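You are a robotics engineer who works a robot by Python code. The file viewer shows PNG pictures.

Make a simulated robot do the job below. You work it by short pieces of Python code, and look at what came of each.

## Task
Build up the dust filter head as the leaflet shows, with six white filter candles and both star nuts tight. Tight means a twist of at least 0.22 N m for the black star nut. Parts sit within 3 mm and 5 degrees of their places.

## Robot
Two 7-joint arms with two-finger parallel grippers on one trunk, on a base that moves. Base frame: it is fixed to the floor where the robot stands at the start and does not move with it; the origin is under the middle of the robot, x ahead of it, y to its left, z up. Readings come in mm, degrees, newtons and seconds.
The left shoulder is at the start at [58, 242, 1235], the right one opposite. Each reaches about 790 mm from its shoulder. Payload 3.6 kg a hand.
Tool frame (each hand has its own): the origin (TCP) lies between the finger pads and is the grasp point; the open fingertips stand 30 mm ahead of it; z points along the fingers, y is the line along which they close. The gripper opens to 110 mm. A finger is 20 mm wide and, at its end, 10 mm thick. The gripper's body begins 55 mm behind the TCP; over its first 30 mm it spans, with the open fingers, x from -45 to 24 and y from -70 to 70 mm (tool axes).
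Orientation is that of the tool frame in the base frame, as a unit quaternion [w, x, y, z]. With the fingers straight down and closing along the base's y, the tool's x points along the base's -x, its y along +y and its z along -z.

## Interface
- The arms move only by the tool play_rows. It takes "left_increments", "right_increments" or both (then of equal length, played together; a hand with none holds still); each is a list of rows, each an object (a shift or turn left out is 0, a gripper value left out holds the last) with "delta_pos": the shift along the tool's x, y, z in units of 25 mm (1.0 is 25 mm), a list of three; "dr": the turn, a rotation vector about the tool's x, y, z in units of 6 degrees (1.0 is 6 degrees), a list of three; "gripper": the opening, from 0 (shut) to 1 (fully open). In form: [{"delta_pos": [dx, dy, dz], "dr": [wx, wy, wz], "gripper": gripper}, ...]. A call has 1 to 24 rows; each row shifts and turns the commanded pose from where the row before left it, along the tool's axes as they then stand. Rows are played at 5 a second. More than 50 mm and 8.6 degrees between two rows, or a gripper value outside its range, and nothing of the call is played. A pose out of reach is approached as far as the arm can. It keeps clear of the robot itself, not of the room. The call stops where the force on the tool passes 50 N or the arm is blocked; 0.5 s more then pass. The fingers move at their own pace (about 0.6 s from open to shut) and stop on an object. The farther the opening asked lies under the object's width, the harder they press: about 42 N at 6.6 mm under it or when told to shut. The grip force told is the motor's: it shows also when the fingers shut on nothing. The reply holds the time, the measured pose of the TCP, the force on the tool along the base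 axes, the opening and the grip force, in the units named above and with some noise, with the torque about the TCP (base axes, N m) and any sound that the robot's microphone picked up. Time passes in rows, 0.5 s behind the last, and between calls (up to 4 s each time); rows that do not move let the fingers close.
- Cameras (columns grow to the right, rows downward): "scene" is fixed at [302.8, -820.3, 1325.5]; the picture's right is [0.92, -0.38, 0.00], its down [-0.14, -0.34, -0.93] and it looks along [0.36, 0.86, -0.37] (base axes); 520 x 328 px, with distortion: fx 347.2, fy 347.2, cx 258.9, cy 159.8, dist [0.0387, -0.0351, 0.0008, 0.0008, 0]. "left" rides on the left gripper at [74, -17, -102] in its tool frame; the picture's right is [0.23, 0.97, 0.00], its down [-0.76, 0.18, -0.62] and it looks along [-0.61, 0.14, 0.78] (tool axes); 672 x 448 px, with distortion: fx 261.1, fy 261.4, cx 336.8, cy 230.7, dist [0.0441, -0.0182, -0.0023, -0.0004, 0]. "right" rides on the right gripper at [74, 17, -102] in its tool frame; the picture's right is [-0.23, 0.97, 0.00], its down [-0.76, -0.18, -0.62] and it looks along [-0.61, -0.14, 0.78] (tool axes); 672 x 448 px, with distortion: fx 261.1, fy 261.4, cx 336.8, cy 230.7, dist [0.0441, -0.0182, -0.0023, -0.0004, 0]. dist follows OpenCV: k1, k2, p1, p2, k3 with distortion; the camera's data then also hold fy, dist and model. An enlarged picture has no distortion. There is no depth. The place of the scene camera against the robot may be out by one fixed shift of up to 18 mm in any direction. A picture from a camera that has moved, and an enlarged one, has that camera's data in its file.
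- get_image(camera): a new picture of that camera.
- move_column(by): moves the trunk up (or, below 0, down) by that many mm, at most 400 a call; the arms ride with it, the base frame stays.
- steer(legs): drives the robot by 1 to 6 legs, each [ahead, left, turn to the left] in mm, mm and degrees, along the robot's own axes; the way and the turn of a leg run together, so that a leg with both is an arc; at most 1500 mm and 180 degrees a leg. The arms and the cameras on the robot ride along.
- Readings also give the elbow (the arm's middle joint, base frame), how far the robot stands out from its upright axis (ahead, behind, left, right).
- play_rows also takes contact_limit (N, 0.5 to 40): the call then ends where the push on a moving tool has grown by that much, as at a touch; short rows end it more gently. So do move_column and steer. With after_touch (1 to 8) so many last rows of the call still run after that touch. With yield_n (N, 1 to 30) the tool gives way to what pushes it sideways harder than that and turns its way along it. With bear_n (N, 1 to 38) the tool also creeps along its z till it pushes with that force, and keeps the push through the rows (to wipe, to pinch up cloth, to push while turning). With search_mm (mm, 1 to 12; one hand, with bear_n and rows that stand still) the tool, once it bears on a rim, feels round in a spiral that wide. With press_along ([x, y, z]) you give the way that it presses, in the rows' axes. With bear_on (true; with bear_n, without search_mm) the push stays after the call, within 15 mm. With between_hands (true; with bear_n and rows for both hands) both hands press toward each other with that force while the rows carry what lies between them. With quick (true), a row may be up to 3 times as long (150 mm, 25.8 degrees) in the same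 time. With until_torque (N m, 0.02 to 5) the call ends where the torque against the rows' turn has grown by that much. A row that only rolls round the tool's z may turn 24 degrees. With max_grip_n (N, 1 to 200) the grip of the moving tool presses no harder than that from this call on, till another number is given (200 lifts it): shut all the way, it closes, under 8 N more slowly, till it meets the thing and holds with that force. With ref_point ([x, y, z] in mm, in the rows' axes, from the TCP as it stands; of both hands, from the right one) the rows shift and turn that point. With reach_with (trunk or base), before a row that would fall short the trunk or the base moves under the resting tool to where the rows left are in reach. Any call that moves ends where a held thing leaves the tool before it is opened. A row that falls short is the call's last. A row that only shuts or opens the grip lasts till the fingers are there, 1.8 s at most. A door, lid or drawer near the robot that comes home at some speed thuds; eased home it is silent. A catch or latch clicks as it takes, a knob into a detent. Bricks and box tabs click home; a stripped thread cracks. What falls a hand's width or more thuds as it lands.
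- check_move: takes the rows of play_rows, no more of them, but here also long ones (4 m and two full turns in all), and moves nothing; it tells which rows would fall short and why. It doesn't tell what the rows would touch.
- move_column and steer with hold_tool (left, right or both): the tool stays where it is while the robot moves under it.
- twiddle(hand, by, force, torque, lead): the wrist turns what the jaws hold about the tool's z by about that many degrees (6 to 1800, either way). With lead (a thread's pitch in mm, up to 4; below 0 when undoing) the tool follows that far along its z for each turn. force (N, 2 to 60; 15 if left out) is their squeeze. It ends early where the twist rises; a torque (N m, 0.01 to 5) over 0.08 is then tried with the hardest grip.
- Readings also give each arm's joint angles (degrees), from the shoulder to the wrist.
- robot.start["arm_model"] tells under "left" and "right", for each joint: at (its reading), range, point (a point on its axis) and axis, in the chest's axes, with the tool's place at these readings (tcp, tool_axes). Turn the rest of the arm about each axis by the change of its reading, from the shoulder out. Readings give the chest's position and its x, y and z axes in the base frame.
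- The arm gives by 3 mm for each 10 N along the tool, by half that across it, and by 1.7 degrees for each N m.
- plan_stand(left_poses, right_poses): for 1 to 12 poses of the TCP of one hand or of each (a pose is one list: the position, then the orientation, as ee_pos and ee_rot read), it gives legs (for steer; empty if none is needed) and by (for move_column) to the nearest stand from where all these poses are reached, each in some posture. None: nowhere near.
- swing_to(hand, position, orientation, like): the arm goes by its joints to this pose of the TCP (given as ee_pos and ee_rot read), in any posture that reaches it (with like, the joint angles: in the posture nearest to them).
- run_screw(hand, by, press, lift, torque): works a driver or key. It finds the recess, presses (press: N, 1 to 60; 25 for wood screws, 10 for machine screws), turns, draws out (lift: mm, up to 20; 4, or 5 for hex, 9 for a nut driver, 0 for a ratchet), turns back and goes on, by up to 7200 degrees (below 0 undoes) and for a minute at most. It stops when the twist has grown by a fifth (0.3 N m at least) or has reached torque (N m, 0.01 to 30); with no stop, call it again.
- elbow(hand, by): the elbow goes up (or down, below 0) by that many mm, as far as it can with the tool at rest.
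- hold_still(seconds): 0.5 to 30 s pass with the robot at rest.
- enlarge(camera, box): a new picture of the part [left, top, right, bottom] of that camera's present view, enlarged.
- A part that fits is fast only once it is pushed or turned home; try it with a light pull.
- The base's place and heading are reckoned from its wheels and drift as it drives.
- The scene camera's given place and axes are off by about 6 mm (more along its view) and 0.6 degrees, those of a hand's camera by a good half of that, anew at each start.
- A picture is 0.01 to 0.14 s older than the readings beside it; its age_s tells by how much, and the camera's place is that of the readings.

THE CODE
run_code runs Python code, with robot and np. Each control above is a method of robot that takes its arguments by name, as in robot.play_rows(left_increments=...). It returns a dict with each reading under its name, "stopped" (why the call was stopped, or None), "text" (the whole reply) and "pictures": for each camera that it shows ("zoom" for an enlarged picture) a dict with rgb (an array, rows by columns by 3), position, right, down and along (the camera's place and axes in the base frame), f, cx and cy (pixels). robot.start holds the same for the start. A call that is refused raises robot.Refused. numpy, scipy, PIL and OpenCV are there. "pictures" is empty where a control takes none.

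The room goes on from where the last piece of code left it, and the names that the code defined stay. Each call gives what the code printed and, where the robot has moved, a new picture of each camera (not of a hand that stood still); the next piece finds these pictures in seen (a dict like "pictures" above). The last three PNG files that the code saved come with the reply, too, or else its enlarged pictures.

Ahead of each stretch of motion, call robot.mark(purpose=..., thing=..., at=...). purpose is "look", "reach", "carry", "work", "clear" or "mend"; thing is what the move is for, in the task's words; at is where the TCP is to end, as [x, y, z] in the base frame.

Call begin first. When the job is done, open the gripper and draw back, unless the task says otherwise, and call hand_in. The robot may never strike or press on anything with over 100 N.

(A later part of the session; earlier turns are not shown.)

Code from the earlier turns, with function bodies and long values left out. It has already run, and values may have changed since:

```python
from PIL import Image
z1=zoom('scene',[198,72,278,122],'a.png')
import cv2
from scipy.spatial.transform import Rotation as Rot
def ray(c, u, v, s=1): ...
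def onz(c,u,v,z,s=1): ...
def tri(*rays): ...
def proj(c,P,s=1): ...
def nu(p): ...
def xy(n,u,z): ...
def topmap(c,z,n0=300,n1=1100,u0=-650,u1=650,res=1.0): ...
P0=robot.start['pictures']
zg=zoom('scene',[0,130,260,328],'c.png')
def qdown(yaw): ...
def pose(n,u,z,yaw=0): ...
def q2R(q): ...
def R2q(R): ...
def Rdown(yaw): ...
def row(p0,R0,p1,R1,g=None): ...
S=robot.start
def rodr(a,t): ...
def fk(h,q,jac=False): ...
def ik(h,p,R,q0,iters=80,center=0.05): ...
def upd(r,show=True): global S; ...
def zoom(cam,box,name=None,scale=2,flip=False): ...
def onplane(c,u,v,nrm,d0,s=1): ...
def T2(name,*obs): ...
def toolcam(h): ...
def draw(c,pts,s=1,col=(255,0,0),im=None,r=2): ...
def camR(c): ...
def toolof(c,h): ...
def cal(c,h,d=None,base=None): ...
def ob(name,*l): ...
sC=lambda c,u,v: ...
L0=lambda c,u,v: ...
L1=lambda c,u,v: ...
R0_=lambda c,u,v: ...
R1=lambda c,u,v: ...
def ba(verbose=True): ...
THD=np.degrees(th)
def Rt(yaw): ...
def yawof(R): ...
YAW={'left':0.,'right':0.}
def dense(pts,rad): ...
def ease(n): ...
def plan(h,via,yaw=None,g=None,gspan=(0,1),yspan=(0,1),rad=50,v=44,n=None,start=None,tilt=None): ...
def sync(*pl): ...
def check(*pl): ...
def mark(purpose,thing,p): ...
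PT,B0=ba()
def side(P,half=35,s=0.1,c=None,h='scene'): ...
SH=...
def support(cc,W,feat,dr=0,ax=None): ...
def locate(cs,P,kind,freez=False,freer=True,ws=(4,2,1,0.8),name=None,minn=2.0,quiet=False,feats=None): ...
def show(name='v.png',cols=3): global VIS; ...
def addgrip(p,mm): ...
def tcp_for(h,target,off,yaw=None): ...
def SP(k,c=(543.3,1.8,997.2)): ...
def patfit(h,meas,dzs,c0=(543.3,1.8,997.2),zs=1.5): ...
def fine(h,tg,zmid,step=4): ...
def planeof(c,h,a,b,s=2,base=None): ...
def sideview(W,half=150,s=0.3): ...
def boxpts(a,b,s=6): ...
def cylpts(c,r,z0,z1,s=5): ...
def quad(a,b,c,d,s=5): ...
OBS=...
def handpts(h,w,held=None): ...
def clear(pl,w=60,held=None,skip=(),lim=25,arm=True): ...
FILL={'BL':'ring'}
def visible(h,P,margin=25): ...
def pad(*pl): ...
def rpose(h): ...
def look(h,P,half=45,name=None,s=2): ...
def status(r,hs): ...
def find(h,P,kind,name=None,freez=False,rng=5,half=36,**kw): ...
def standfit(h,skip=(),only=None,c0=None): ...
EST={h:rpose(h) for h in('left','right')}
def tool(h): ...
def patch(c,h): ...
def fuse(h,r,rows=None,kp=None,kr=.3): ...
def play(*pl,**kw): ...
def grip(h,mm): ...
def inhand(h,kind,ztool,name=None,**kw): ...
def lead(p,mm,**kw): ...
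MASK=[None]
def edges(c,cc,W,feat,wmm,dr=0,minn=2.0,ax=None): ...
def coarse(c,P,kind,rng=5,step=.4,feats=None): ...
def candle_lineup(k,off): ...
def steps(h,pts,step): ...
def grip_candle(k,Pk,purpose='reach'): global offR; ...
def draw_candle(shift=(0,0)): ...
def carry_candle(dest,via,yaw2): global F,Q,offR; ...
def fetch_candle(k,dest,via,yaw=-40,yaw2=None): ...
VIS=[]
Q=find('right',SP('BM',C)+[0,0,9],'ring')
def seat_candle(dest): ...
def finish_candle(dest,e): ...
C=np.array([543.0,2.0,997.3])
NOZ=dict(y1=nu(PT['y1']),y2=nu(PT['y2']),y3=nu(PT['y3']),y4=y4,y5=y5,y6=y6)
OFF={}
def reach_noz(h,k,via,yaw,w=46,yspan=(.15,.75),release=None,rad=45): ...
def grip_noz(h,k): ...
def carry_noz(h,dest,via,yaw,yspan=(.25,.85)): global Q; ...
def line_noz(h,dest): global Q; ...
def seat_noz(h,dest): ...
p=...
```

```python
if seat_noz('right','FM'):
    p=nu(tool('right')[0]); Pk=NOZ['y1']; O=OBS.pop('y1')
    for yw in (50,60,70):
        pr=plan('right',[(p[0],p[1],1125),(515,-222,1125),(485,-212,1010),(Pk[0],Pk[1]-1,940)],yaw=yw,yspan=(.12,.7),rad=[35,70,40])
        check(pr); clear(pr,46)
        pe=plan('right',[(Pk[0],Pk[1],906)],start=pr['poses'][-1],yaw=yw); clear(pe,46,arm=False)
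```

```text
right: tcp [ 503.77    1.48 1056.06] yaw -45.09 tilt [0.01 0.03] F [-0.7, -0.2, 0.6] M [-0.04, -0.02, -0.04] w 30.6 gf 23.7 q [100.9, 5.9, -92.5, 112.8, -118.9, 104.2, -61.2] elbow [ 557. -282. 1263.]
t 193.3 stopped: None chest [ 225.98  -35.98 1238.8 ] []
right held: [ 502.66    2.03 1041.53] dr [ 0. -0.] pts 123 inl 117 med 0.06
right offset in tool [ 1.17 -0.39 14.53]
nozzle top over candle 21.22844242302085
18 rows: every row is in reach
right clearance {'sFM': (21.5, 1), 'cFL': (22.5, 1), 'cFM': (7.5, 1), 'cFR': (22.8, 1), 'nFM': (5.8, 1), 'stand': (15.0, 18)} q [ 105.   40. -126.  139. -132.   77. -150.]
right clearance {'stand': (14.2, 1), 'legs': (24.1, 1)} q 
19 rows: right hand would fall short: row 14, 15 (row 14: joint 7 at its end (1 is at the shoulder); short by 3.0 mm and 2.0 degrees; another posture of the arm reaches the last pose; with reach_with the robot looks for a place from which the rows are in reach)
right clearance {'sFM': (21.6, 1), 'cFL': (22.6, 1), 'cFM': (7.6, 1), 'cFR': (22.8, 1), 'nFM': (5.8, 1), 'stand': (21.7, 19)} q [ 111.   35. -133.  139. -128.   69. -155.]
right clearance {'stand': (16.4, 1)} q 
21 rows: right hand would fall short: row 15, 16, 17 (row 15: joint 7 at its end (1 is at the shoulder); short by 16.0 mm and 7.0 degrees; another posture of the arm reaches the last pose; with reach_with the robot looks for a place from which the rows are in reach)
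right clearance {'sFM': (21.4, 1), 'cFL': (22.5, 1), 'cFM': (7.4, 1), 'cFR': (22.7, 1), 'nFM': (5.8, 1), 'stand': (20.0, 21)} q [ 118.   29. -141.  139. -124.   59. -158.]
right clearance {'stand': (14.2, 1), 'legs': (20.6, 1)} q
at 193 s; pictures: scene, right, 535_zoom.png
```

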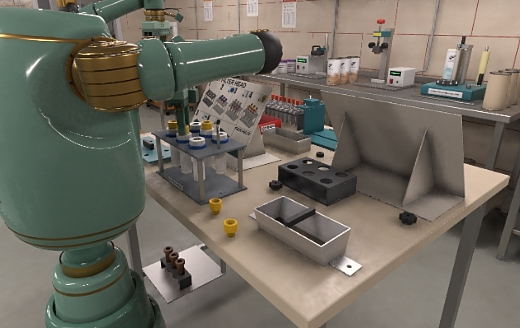

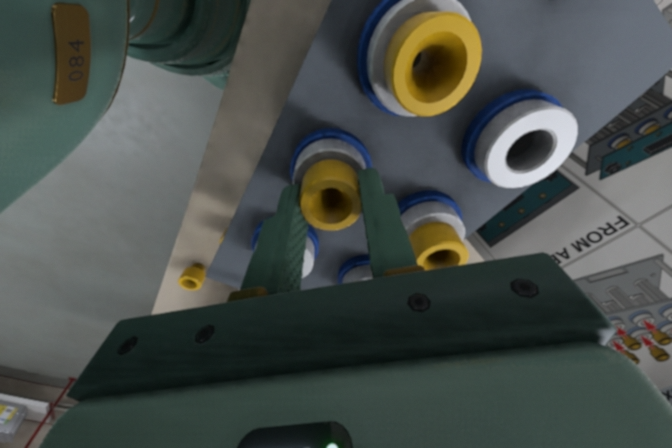

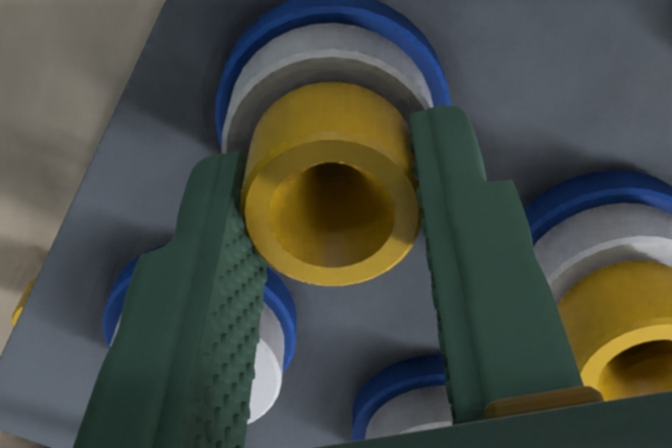

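```python
pr=plan('right',[(p[0],p[1],1125),(515,-222,1125),(485,-212,1010),(Pk[0],Pk[1]-1,940)],yaw=50,yspan=(.12,.75),rad=[35,70,40],v=40)
assert check(pr); clear(pr,46)
mark('reach','yellow nozzle',pr['end']); r=play(lead(pr,46))
NOZ['y1']=find('right',(Pk[0],Pk[1],892),'noz',name='y1',freez=True); show()
zoom('scene',[170,120,260,220],'a.png');
```

```text
18 rows: every row is in reach
right clearance {'sFM': (21.1, 1), 'cFL': (22.4, 1), 'cFM': (7.2, 1), 'cFR': (22.6, 1), 'nFM': (5.8, 1), 'stand': (15.0, 18)} q [ 105.   40. -126.  139. -132.   77. -150.]
right: tcp [ 471.13 -202.86  938.54] yaw 50.00 tilt [-0.09 -0.03] F [-0.2, 0.2, -0.2] M [0.03, 0.0, -0.01] w 45.6 gf 0.0 q [94.5, 44.3, -115.8, 139.5, -137.2, 87.5, -157.6] elbow [ 482. -478. 1219.]
t 197.6 stopped: None chest [ 226.38  -34.64 1239.6 ] []
y1: [ 471.86 -200.39  892.98] dr [0. 0.] pts 144 inl 142 med 0.04
at 198 s; pictures: scene, right, v.png, a.png
```

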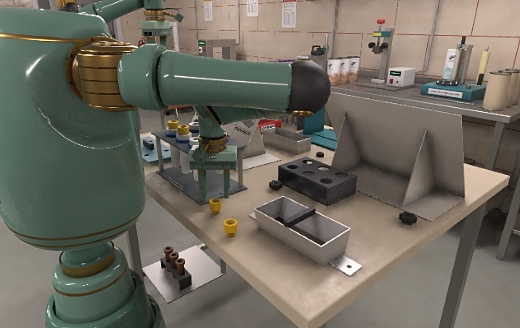

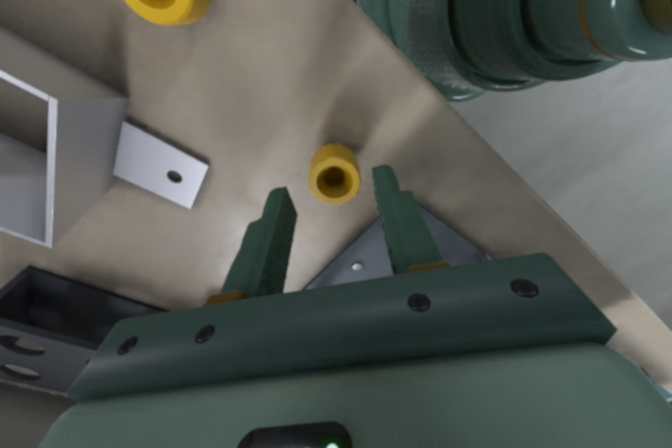

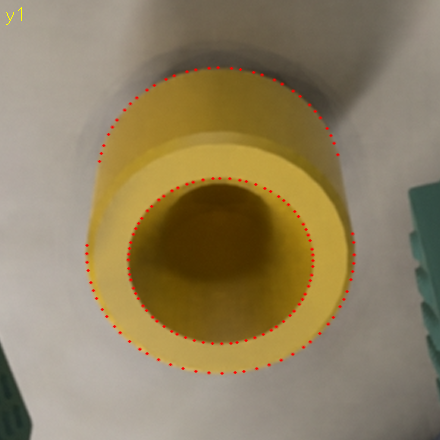

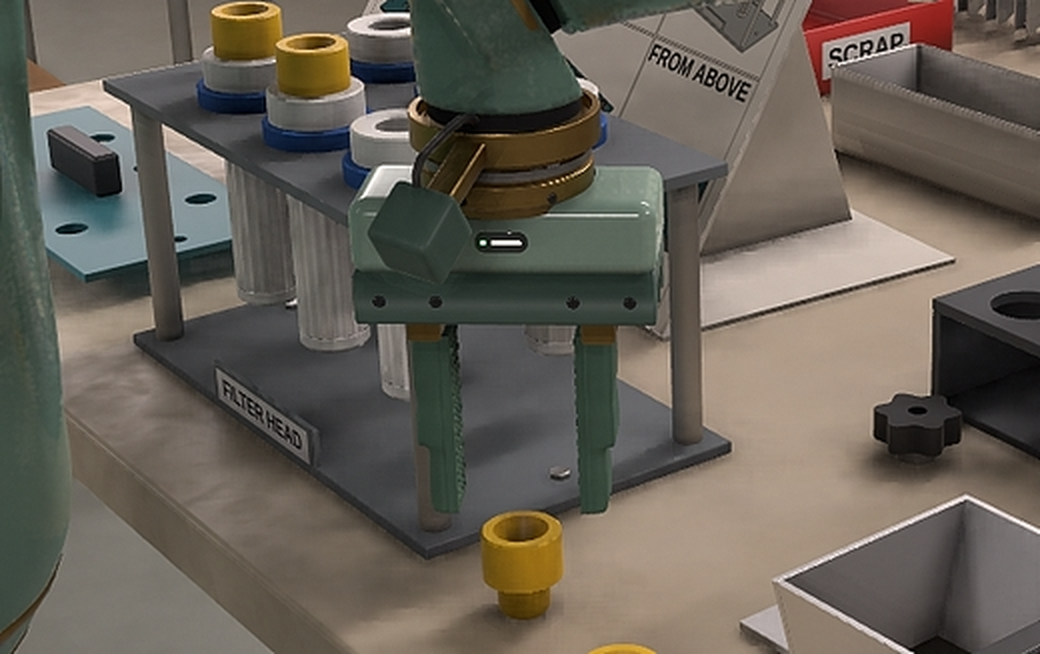

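```python
Pk=NOZ['y1']
pr=addgrip(plan('right',[(Pk[0],Pk[1]-.3,Pk[2]+15)],v=12),0)
mark('reach','yellow nozzle',pr['end']); r=play(pr,max_grip_n=25,contact_limit=8); assert not r['stopped'] and 28<r['right_grip_width']<33
OFF['right']=inhand('right','noz',15); VIS.pop()
p=nu(tool('right')[0])
carry_noz('right','FR',[(p[0],p[1]-2,960),(495,-205,1130)],15,yspan=(.25,.8))
```

```text
right: tcp [ 472.3  -200.89  908.11] yaw 50.01 tilt [0.05 0.03] F [0.2, 0.1, -0.1] M [-0.02, 0.03, 0.0] w 30.6 gf 24.2 q [90.7, 42.5, -118.1, 136.3, -141.4, 85.4, -156.1] elbow [ 488. -472. 1200.]
t 200.3 stopped: None chest [ 226.57  -34.38 1239.5 ] []
right held: [ 472.51 -201.24  892.01] dr [ 0. -0.] pts 129 inl 123 med 0.04
right offset in tool [ 0.12 -0.38 16.1 ]
11 rows: every row is in reach
right clearance {'stand': (13.8, 1), 'legs': (23.8, 1), 'cFR': (13.1, 11)} q [ 116.   18. -101.  124. -104.   91. -120.]
right: tcp [ 504.91  -67.55 1083.47] yaw 15.07 tilt [-0.01  0.02] F [-0.2, 0.6, -0.3] M [0.01, -0.04, 0.0] w 30.6 gf 23.7 q [107.8, 19.0, -93.8, 123.3, -111.8, 101.1, -123.5] elbow [ 543. -352. 1300.]
t 203.0 stopped: None chest [ 227.2   -35.73 1239.4 ] []
right held: [ 504.96  -67.92 1067.32] dr [ 0. -0.] pts 132 inl 120 med 0.06
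right offset in tool [ 0.04 -0.38 16.15]
candle FR: [ 504.47  -67.47 1020.3 ] dr [-0.07] pts 41 inl 41 med 0.02
candle FR: [ 504.79  -67.47 1019.36] dr [ 0. -0.] pts 70 inl 70 med 0.02
candle - nozzle [ -0.34   0.45 -47.49]
at 203 s; pictures: scene, right, v.png
```

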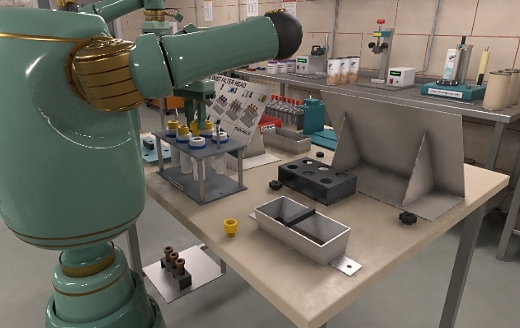

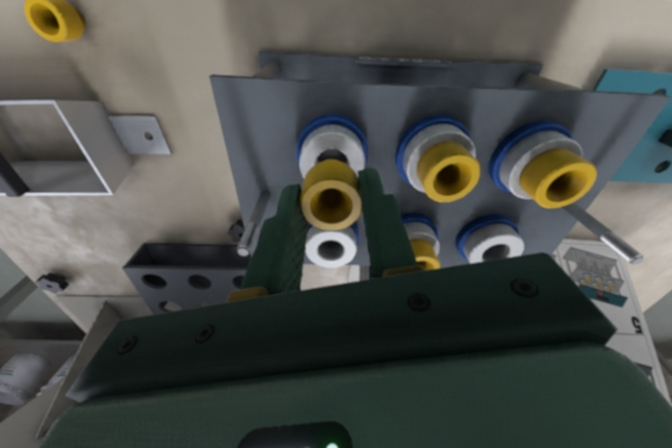

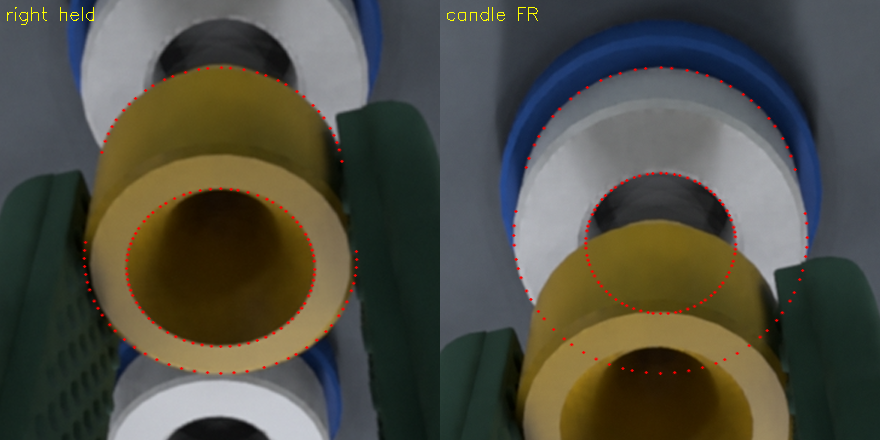

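```python
ok=seat_noz('right','FR')
cg=cal(zg,'scene'); c0=cal(P0['left'],'left',base=B0)
p,e=tri(ray(cg,584,571,2),ray(c0,407,88)); print('shelf corner',nu(p),e)
for uv in [(498,458),(775,475),(680,383)]: print(nu(onz(cg,*uv,p[2],2)))
print('leg foot',nu(onz(cg,497,578,0,2)))
tool('left'); zbase=patch(zoom('left',[420,0,672,200],'a.png'),'left')
zb2=zoom('scene',[0,200,260,328],'b.png')
for r_ in (plan_stand_r:=[robot.plan_stand(left_poses=[[float(a) for a in xy(880.5,457.4,z)]+R2q(Rt(200)) for z in (906,1000)])]): print(r_['text'])
```

```text
right: tcp [ 504.96  -67.02 1057.5 ] yaw 15.05 tilt [-0.01  0.02] F [0.5, -0.7, 0.3] M [-0.01, -0.01, 0.02] w 30.6 gf 23.7 q [105.2, 18.7, -96.6, 123.6, -114.8, 98.7, -121.8] elbow [ 545. -350. 1282.]
t 204.7 stopped: None chest [ 227.24  -35.95 1239.4 ] []
right held: [ 505.01  -67.39 1041.38] dr [ 0. -0.] pts 129 inl 122 med 0.06
right offset in tool [ 0.04 -0.38 16.12]
nozzle top over candle 21.552995675782995
shelf corner [498.76 272.67 196.51] [2.1, 2.1]
[503.86 562.25 196.51]
[799.07 269.46 196.51]
[807.59 555.1  196.51]
leg foot [471.32 546.85   0.  ]
legs: [[75.0, 150.0, 0.0], [0.0, 0.0, -30.0]]
by: 0.0
at 205 s; pictures: scene, right, a.png, b.png
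```

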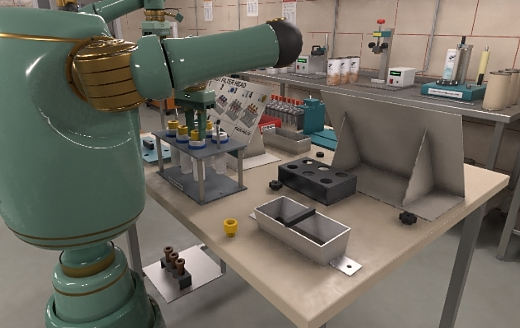

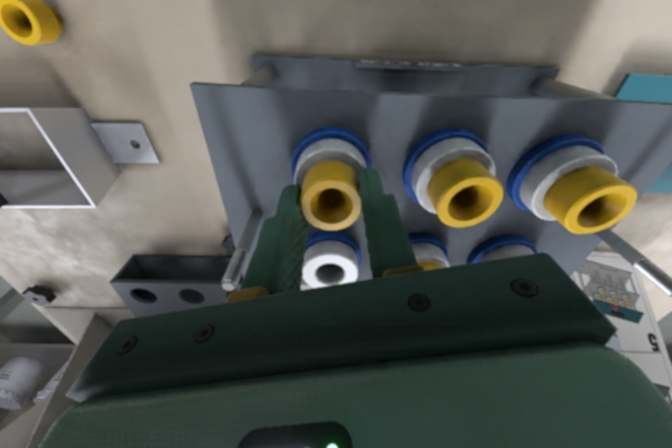

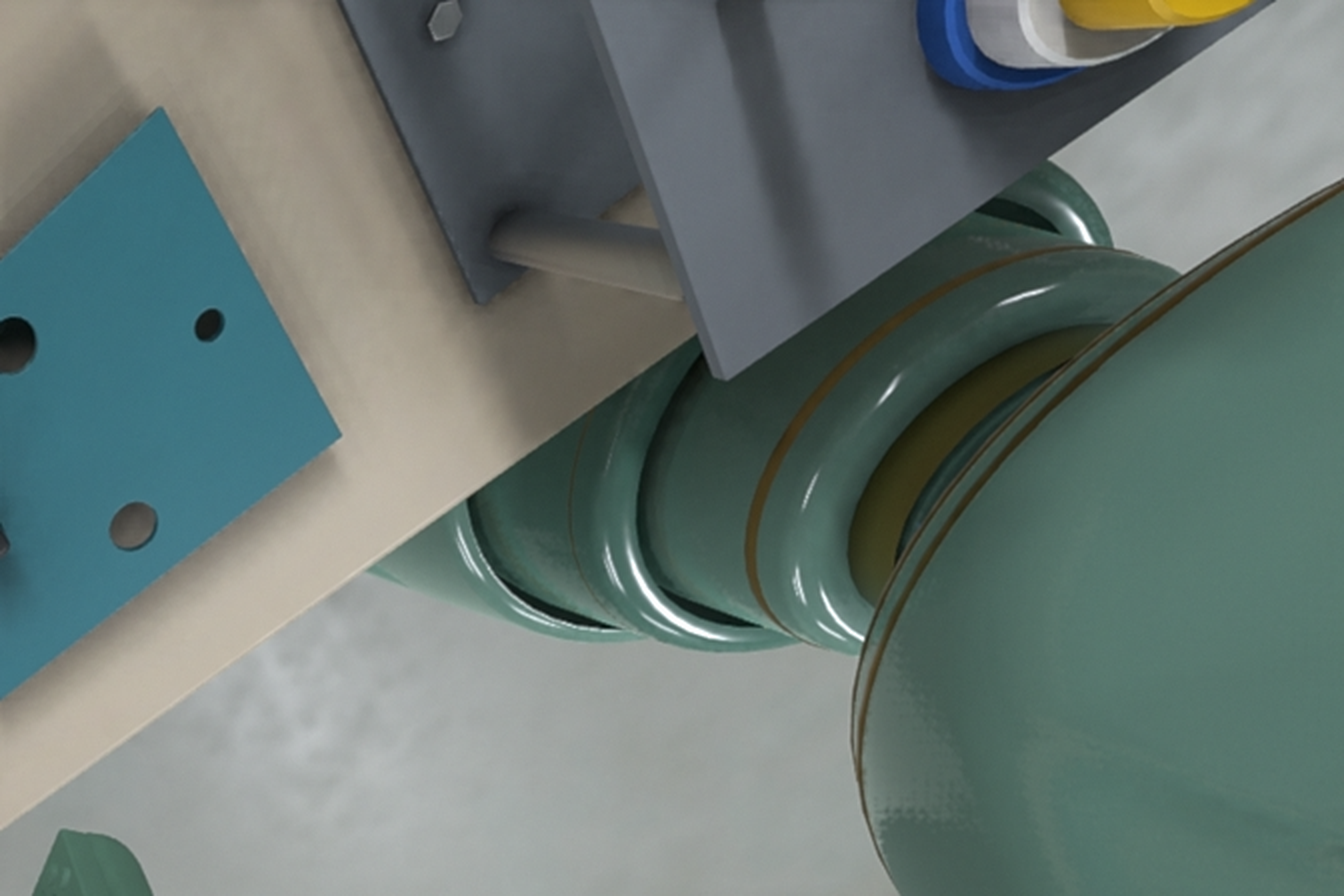

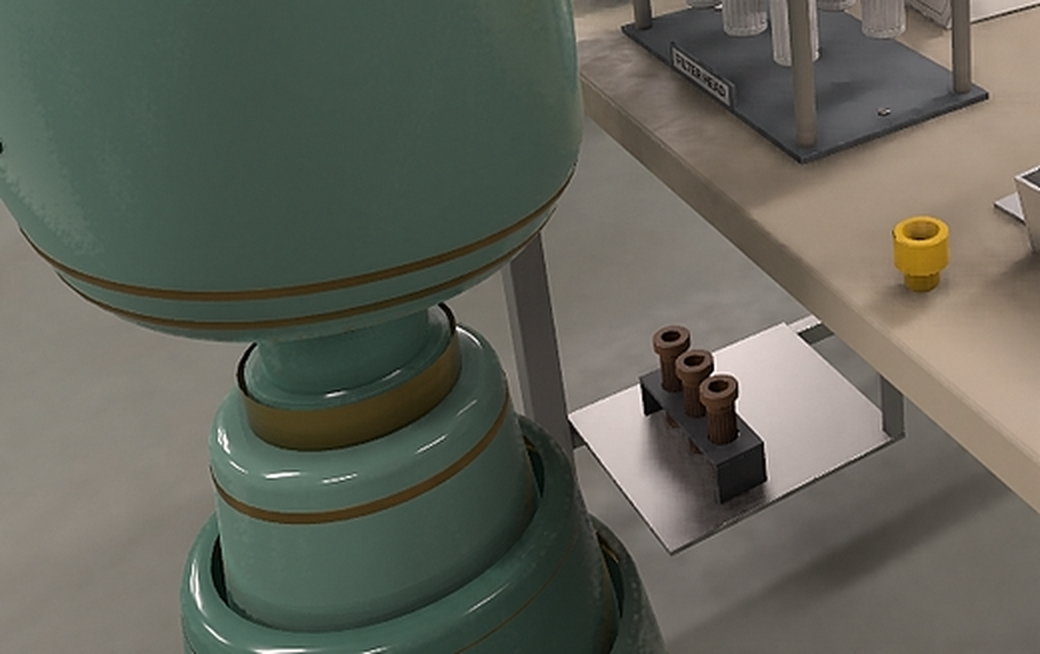

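```python
ims=[]
for h in('left','right'):
    c=cal(P0[h],h); im=cv2.resize(P0[h]['rgb'],None,fx=2,fy=2,interpolation=cv2.INTER_CUBIC)
    for rr,col in((200,(255,0,0)),(250,(0,255,0)),(300,(0,0,255))):
        a=np.radians(np.arange(-80,81,4)); pts=np.c_[rr*np.cos(a),rr*np.sin(a),np.full(len(a),200)]
        draw(c,pts,2,col,im)
    ims.append(im[:260])
Image.fromarray(np.vstack(ims)).save('a.png')
```

```text
at 205 s; pictures: a.png
```

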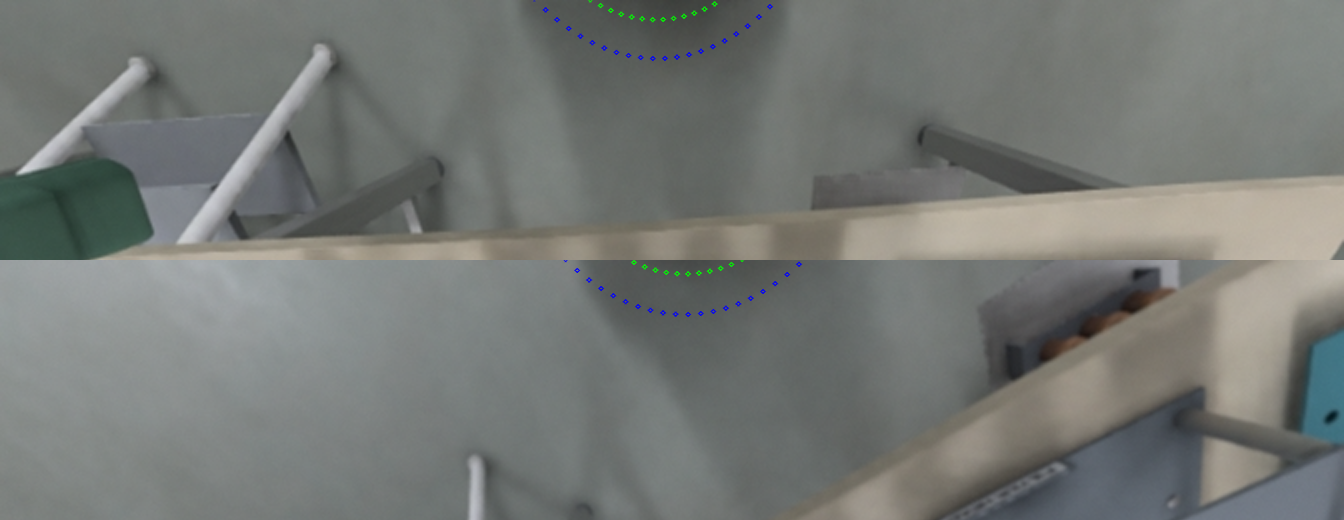

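```python
p=nu(tool('right')[0])
pr=plan('right',[(p[0],p[1],1128),(590,-300,1128)],yaw=-25,yspan=(.3,1),rad=40)
assert check(pr); clear(pr,46)
mark('clear','yellow nozzle',pr['end']); r=play(lead(pr,46))
def drive(n,u,hd,purpose,thing,at):
    x,y,h0=S['robot x, y, heading']; T=xy(n,u,0); dt=THD+hd-h0
    d=Rot.from_euler('z',-h0-dt/2,degrees=True).apply([T[0]-x,T[1]-y,0])/np.sinc(dt/360)
    print('leg',d[:2],dt); mark(purpose,thing,at)
    r=upd(robot.steer(legs=[[float(d[0]),float(d[1]),float(dt)]]),False)
    for h in('left','right'): fuse(h,r); YAW[h]+=dt; YAW[h]+=(yawof(EST[h][1])-YAW[h]+180)%360-180
    status(r,['left','right']); b=r['robot x, y, heading']; print('base',nu(np.array([b[0],b[1],0])),b[2]-THD,r['stands out']); return r
r=drive(195,120,-25,'reach','yellow nozzles',xy(445,-290,1128))
```

```text
9 rows: every row is in reach
right clearance {'studR': (20.5, 1), 'sFR': (23.0, 1), 'sFM': (25.0, 1), 'cFM': (16.0, 1), 'cFR': (9.0, 1), 'nFM': (18.8, 1), 'nFR': (6.6, 1)} q [ 121.   59. -105.  119. -110.  109. -132.]
right: tcp [ 589.45 -299.39 1129.6 ] yaw -25.00 tilt [-0.04 -0.01] F [-0.6, 0.4, 0.2] M [0.0, 0.01, -0.02] w 45.8 gf 0.2 q [118.0, 59.1, -100.0, 119.1, -112.9, 112.7, -133.1] elbow [ 417. -529. 1300.]
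t 207.5 stopped: None chest [ 226.36  -35.05 1238.8 ] []
leg [-28.27 152.11] -24.64160123226172
left: tcp [ 715.8   282.57 1224.77] yaw 100.65 tilt [0.23 0.31] F [0.1, 0.0, -1.2] M [0.0, 0.0, 0.01] w 60.0 gf 0.1 q [126.4, 67.7, -94.0, 105.3, -127.1, 141.4, -69.5] elbow [ 575.  512. 1309.]
right: tcp [ 450.11 -288.01 1129.37] yaw -49.15 tilt [-0.08 -0.02] F [-0.2, -0.6, 0.0] M [0.0, 0.02, -0.01] w 45.8 gf 0.0 q [118.0, 59.1, -100.0, 119.1, -112.9, 112.7, -133.1] elbow [ 196. -427. 1301.]
t 209.7 stopped: None chest [ 227.39  102.14 1239.6 ] []
base [191.13 118.67   0.  ] -24.758398767738278 [489.0, 318.0, 586.0, 562.0]
at 210 s; pictures: scene, right, left
```

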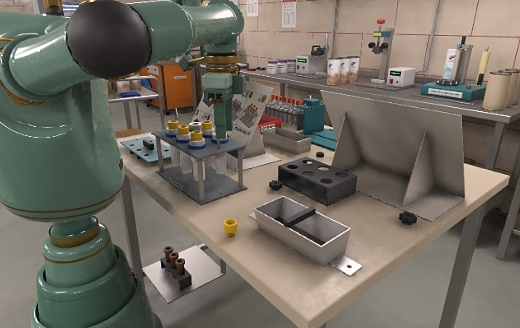

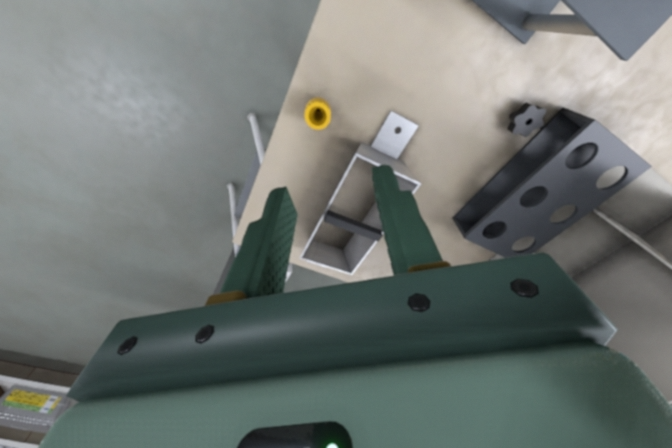

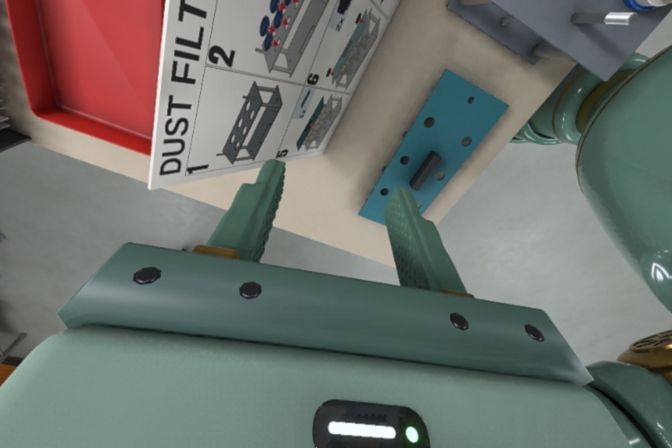

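```python
print(YAW)
NOZ['y2']=find('right',(442.6,-309.7,892),'noz',name='y2',rng=9)
for k,P in (('phR',(524.3,221,878)),('phL',(525.2,464.8,878))):
    try: find('left',P,'ph',name=k,rng=9,half=20)
    except Exception as e: print(e)
tool('left'); zt=patch(zoom('left',[110,130,350,230],'a.png'),'left'); show()
```

```text
{'left': np.float64(100.65377034748407), 'right': np.float64(-49.14937387481284)}
y2: [ 442.32 -310.89  892.  ] dr [-0.07 -0.05] pts 144 inl 144 med 0.03
phR: [521.08 218.6  878.  ] dr [-0.15] pts 72 inl 72 med 0.03
phL: [528.2 458.6 878. ] dr [0.] pts 0 inl 0 med nan
at 210 s; pictures: a.png, v.png
```

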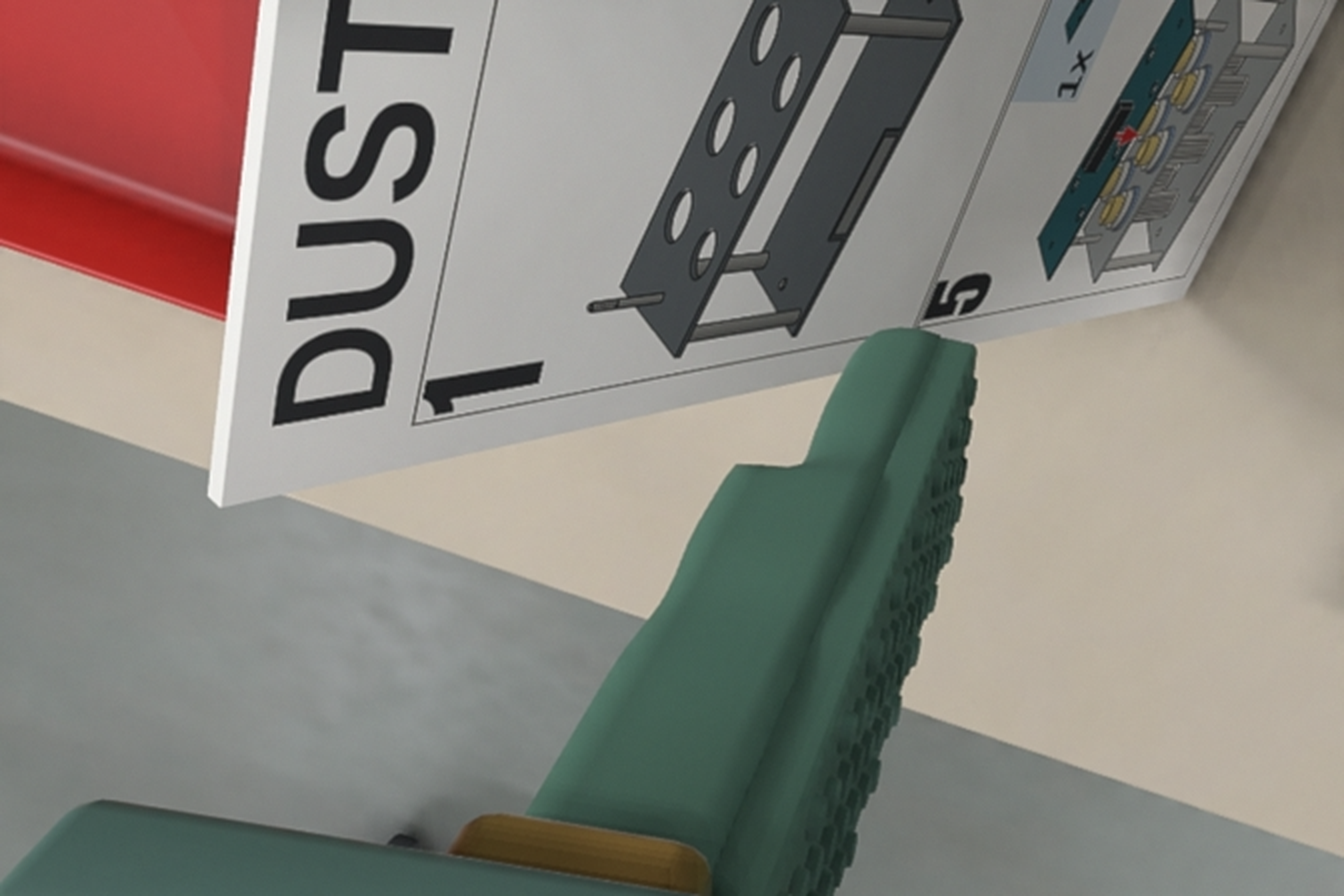

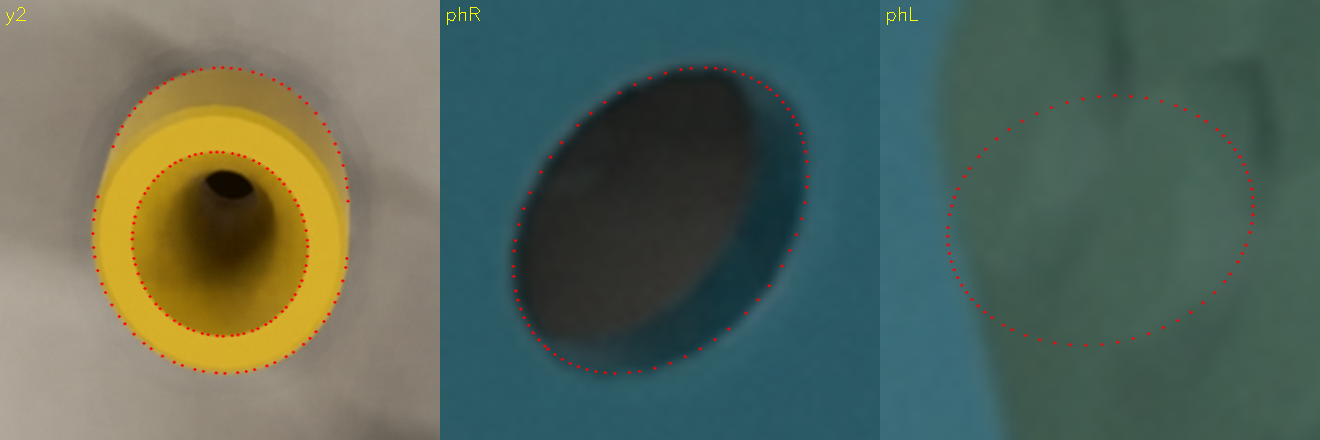

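```python
p,e=tri(ray(cal(zt,'left'),222,507,2),ray(cal(z1,'scene'),187,22,2)); TL=nu(p); print('top left',TL,e,'bottom left',nu(onz(cal(zt,'left'),1184,301,861,2)))
OBS['leaflet']=quad((671,-22,860),(699,400,860),(TL[0]+2,TL[1]+1,TL[2]),(820,-31,1119))
O2=OBS.pop('y2');O6=OBS.pop('y6')
a=NOZ['y6']; b=NOZ['y2']
pl=plan('left',[(800,490,1215),(870,490,1060),(a[0]-1,a[1]+3,945)],yaw=200,yspan=(0,.6),g=46,rad=[70,50],v=38)
pr=plan('right',[(b[0],b[1],1040),(b[0],b[1],940)],yaw=-55)
pl,pr=sync(pl,pr); check(pl,pr); clear(pl,50); clear(pr,46)
clear(plan('left',[(a[0],a[1],906)],start=pl['poses'][-1],yaw=200),46);
```

```text
top left [ 849.09  386.32 1122.41] [0.8, 0.8] bottom left [697.31 397.71 861.  ]
20 rows: every row is in reach
left clearance {'arm-leaflet': (38.7, 20)} q [  88.   64. -100.   53. -108.   88.    7.]
right clearance {} q [  93.   61. -107.  116. -126.   87. -118.]
left clearance {'arm-leaflet': (31.9, 1), 'bin': (22.8, 1)} q [  78.   61.  -91.   48. -110.   85.    6.]
at 210 s; pictures: scene
```

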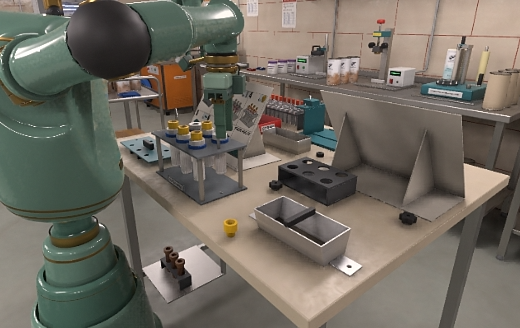

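```python
mark('reach','yellow nozzles',pl['end']); r=play(pl,pr); assert not r['stopped']
NOZ['y6']=find('left',(a[0],a[1],892),'noz',name='y6',freez=True,rng=8)
NOZ['y2']=find('right',(b[0],b[1],892),'noz',name='y2',freez=True); show()
```

```text
left: tcp [880.18 460.64 945.13] yaw -159.98 tilt [0.03 0.03] F [-0.4, -0.4, 0.0] M [0.0, -0.02, 0.0] w 46.2 gf 0.0 q [85.8, 64.6, -96.1, 53.3, -110.7, 89.4, 6.5] elbow [ 601.  494. 1210.]
right: tcp [ 442.72 -310.71  940.13] yaw -55.06 tilt [-0.01  0.02] F [0.3, 0.4, 0.2] M [-0.01, 0.02, 0.03] w 45.8 gf 0.0 q [92.4, 60.7, -106.6, 116.1, -125.9, 87.0, -117.7] elbow [ 195. -430. 1220.]
t 214.3 stopped: None chest [ 227.96  103.33 1240.6 ] []
y6: [876.54 456.22 892.9 ] dr [-0.  0.] pts 143 inl 143 med 0.05
y2: [ 441.41 -312.19  892.35] dr [-0.  0.] pts 144 inl 137 med 0.04
at 214 s; pictures: scene, right, left, v.png
```

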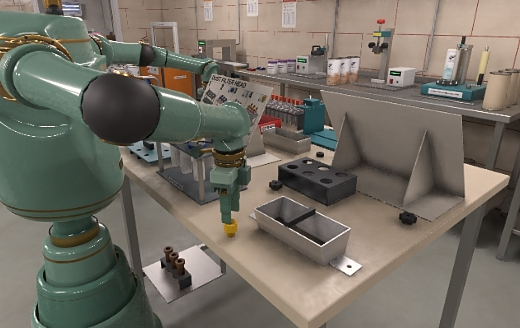

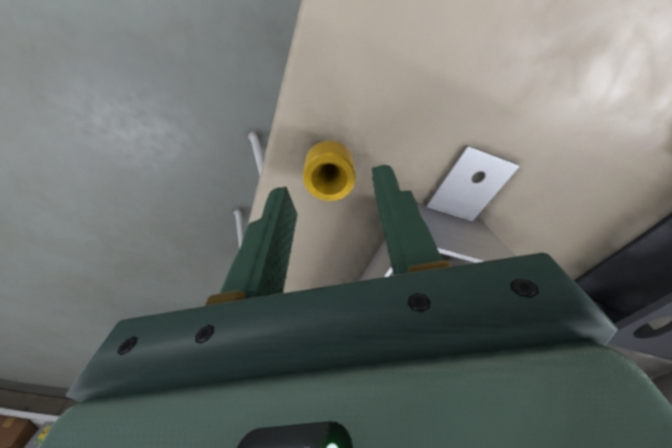

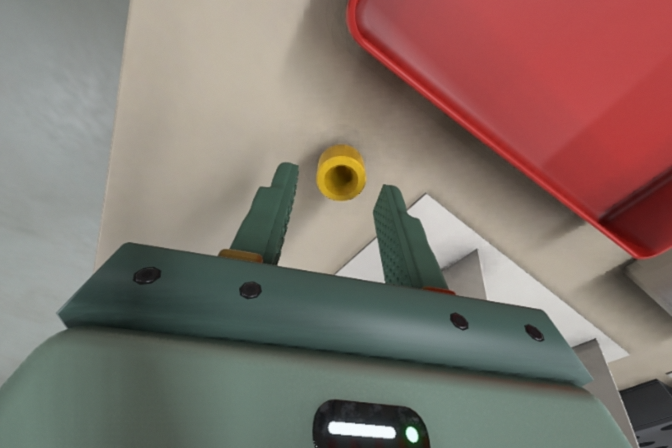

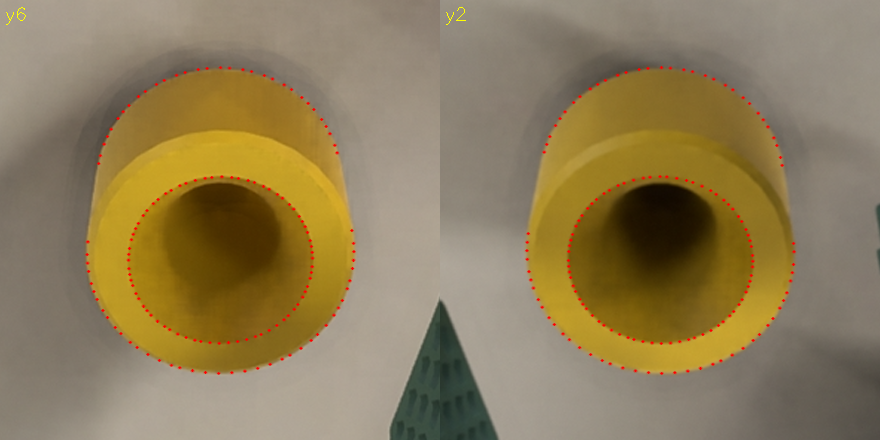

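```python
a=NOZ['y6']; b=NOZ['y2']
pl,pr=sync(plan('left',[(a[0],a[1],932),(a[0],a[1],a[2]+14.5)],v=14,rad=5),plan('right',[(b[0],b[1],b[2]+14.5)],v=14))
addgrip(pl,0);addgrip(pr,0)
mark('reach','yellow nozzles',pl['end']); r=play(pl,pr,max_grip_n=25)
assert 28<r['left_grip_width']<33 and 28<r['right_grip_width']<33
for h in('left','right'): OFF[h]=inhand(h,'noz',14.5)
VIS=[]; C=np.array([541.0,0.3,997.3])
p=nu(tool('right')[0]); tg=tcp_for('right',SP('BR',C)+[0,0,70],OFF['right'],-35)
pr=plan('right',[(p[0],p[1],1130),(tg[0],tg[1],1135),tg],yaw=-35,yspan=(.3,.85),rad=[110,30])
pl=plan('left',[(a[0],a[1]+2,950),(865,490,1040),(730,500,1130),(620,300,1135)],yaw=150,yspan=(.45,1),rad=[25,60,80],v=40)
pl,pr=sync(pl,pr); ok=check(pl,pr); c1=clear(pl,32,held=(16,14,50)); c2=clear(pr,32,held=(16,14,50))
assert ok and min([25]+[v[0] for v in list(c1.values())+list(c2.values())])>8
mark('carry','yellow nozzles',pr['end']); r=play(pl,pr); assert not r['stopped']
line_noz('right','BR')
```

```text
left: tcp [876.18 456.15 907.31] yaw -159.98 tilt [0.02 0.  ] F [0.2, 0.2, 0.6] M [0.02, -0.03, 0.01] w 29.9 gf 23.8 q [80.2, 62.7, -94.9, 51.3, -108.0, 83.9, 8.3] elbow [ 602.  487. 1190.]
right: tcp [ 441.24 -312.07  907.14] yaw -55.12 tilt [0.03 0.03] F [0.3, 0.7, 0.9] M [0.02, 0.02, 0.0] w 30.8 gf 23.8 q [88.1, 59.8, -107.4, 113.7, -127.7, 82.7, -116.1] elbow [ 199. -431. 1204.]
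t 216.5 stopped: None chest [ 227.93  103.55 1240.6 ] []
left held: [876.62 456.49 893.79] dr [-0.  0.] pts 134 inl 133 med 0.06
left offset in tool [ 0.54 -0.17 13.52]
right held: [ 441.42 -313.06  891.49] dr [-0.  0.] pts 130 inl 125 med 0.05
right offset in tool [-0.93 -0.41 15.64]
15 rows: every row is in reach
left clearance {'arm-leaflet': (32.4, 1)} q [ 109.   83.  -84.  134. -121.  128.    2.]
right clearance {'studR': (19.7, 11), 'cBR': (12.5, 15)} q [ 109.   14. -100.   98. -108.   99. -118.]
left: tcp [ 619.31  300.21 1134.94] yaw 150.09 tilt [-0.04  0.01] F [-0.4, 0.5, -0.6] M [-0.01, -0.02, -0.01] w 29.9 gf 23.5 q [113.4, 83.2, -88.7, 134.3, -120.4, 127.1, 2.3] elbow [ 529.  568. 1260.]
right: tcp [ 576.59  -68.84 1083.15] yaw -34.97 tilt [-0.02 -0.06] F [0.5, 1.4, -0.2] M [0.01, 0.01, -0.01] w 30.8 gf 24.0 q [105.9, 14.5, -95.4, 98.3, -113.4, 103.6, -119.1] elbow [ 398. -301. 1289.]
t 220.6 stopped: None chest [ 226.93  103.02 1240.4 ] []
right held: [ 577.19  -69.72 1067.56] dr [ 0. -0.] pts 124 inl 114 med 0.08
right offset in tool [-0.97 -0.38 15.58]
candle BR: [ 579.59  -68.69 1020.3 ] dr [-0.] pts 39 inl 39 med 0.02
candle BR: [ 579.61  -68.76 1020.01] dr [-0.  0.] pts 69 inl 68 med 0.02
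candle - nozzle [  2.41   0.99 -47.41]
at 221 s; pictures: scene, right, left, v.png
```

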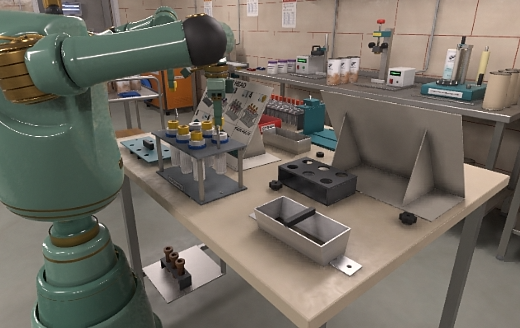

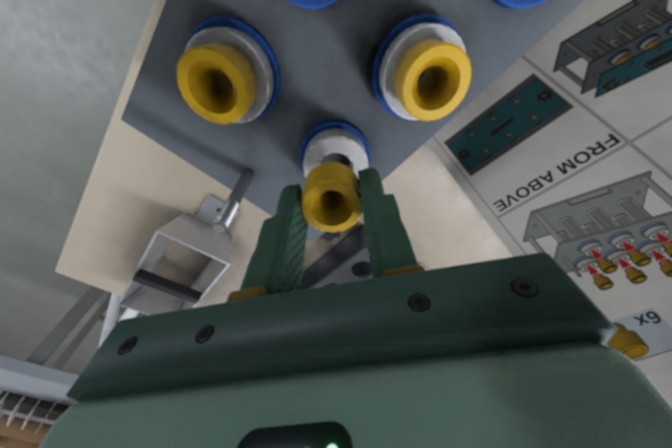

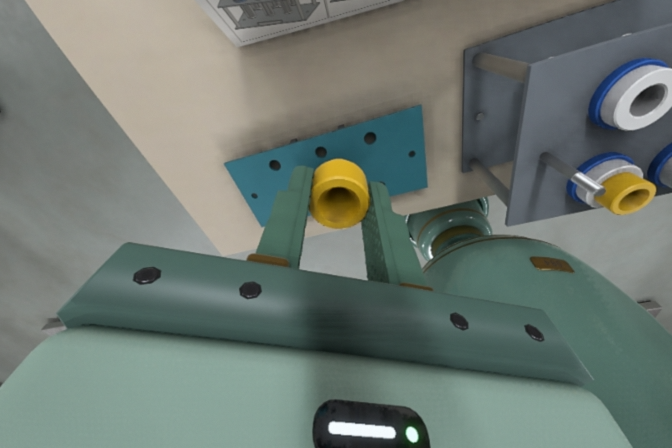

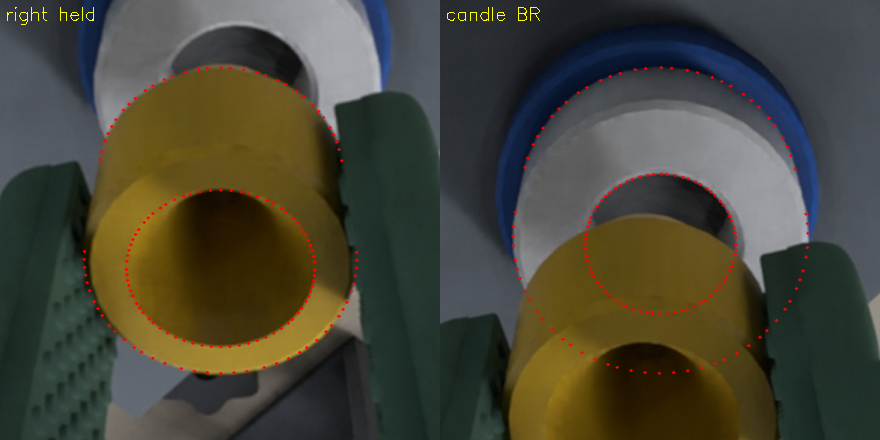

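```python
assert seat_noz('right','BR')
C=np.array([540.5,0.3,997.3])
p=nu(tool('right')[0]); tg=tcp_for('left',SP('BL',C)+[0,0,70],OFF['left'],135)
pr=plan('right',[(p[0],p[1],1130),(456,-311,1130)],yaw=-75,yspan=(.3,1),rad=35)
pl=plan('left',[(tg[0],tg[1],1135),tg],yaw=135,yspan=(0,.8),rad=30,v=30)
pl,pr=sync(pl,pr); ok=check(pl,pr); c1=clear(pl,32,held=(16,14,50)); c2=clear(pr,46)
assert ok and min([25]+[v[0] for v in c1.values()])>8
pr=lead(pr,46); pl=dict(pl); pl['rows']=[{'delta_pos':[0,0,0]}]+pl['rows']
mark('carry','yellow nozzle',pl['end']); r=play(pl,pr); assert not r['stopped']
line_noz('left','BL')
```

```text
right: tcp [ 579.03  -68.24 1057.1 ] yaw -34.95 tilt [-0.02 -0.09] F [0.7, -0.6, -1.1] M [-0.03, 0.0, 0.01] w 30.8 gf 23.5 q [103.2, 14.2, -97.0, 98.1, -115.1, 101.0, -117.8] elbow [ 402. -300. 1276.]
t 222.2 stopped: None chest [ 227.02  102.99 1240.4 ] []
right held: [ 579.73  -69.23 1041.32] dr [ 0. -0.] pts 125 inl 119 med 0.07
right offset in tool [-1.12 -0.41 15.78]
nozzle top over candle 21.165387905991338
12 rows: every row is in reach
left clearance {'cBL': (10.3, 12), 'sBL': (24.3, 12)} q [ 107.   36.  -96.  123. -115.  104.   33.]
right clearance {'studR': (20.6, 1), 'sBR': (21.6, 1), 'cBM': (18.3, 1), 'cBR': (7.7, 1), 'nBM': (21.1, 1), 'nBR': (5.6, 1)} q [ 120.   60. -105.  115. -112.  111. -112.]
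left: tcp [ 578.36   69.98 1080.79] yaw 135.00 tilt [-0.03  0.04] F [0.0, 0.2, -0.4] M [0.0, 0.0, 0.0] w 29.9 gf 23.3 q [103.0, 36.3, -90.2, 123.0, -118.6, 109.5, 31.0] elbow [ 656.  352. 1267.]
right: tcp [ 455.22 -310.76 1129.6 ] yaw -75.05 tilt [ 0.01 -0.03] F [0.0, 0.4, -0.2] M [-0.05, -0.02, -0.01] w 45.8 gf 0.1 q [117.8, 60.2, -100.2, 115.3, -114.4, 114.2, -112.6] elbow [ 193. -427. 1298.]
t 225.5 stopped: None chest [ 227.74  102.25 1237.2 ] []
left held: [ 578.94   69.7  1067.39] dr [-0.  0.] pts 121 inl 119 med 0.08
left offset in tool [ 0.6  -0.22 13.4 ]
candle BL: [ 578.81   73.71 1020.3 ] dr [0.06] pts 38 inl 38 med 0.03
candle BL: [ 578.73   73.76 1019.6 ] dr [-0.  0.] pts 67 inl 64 med 0.03
candle - nozzle [ -0.17   4.03 -47.44]
at 226 s; pictures: scene, right, left, v.png
```

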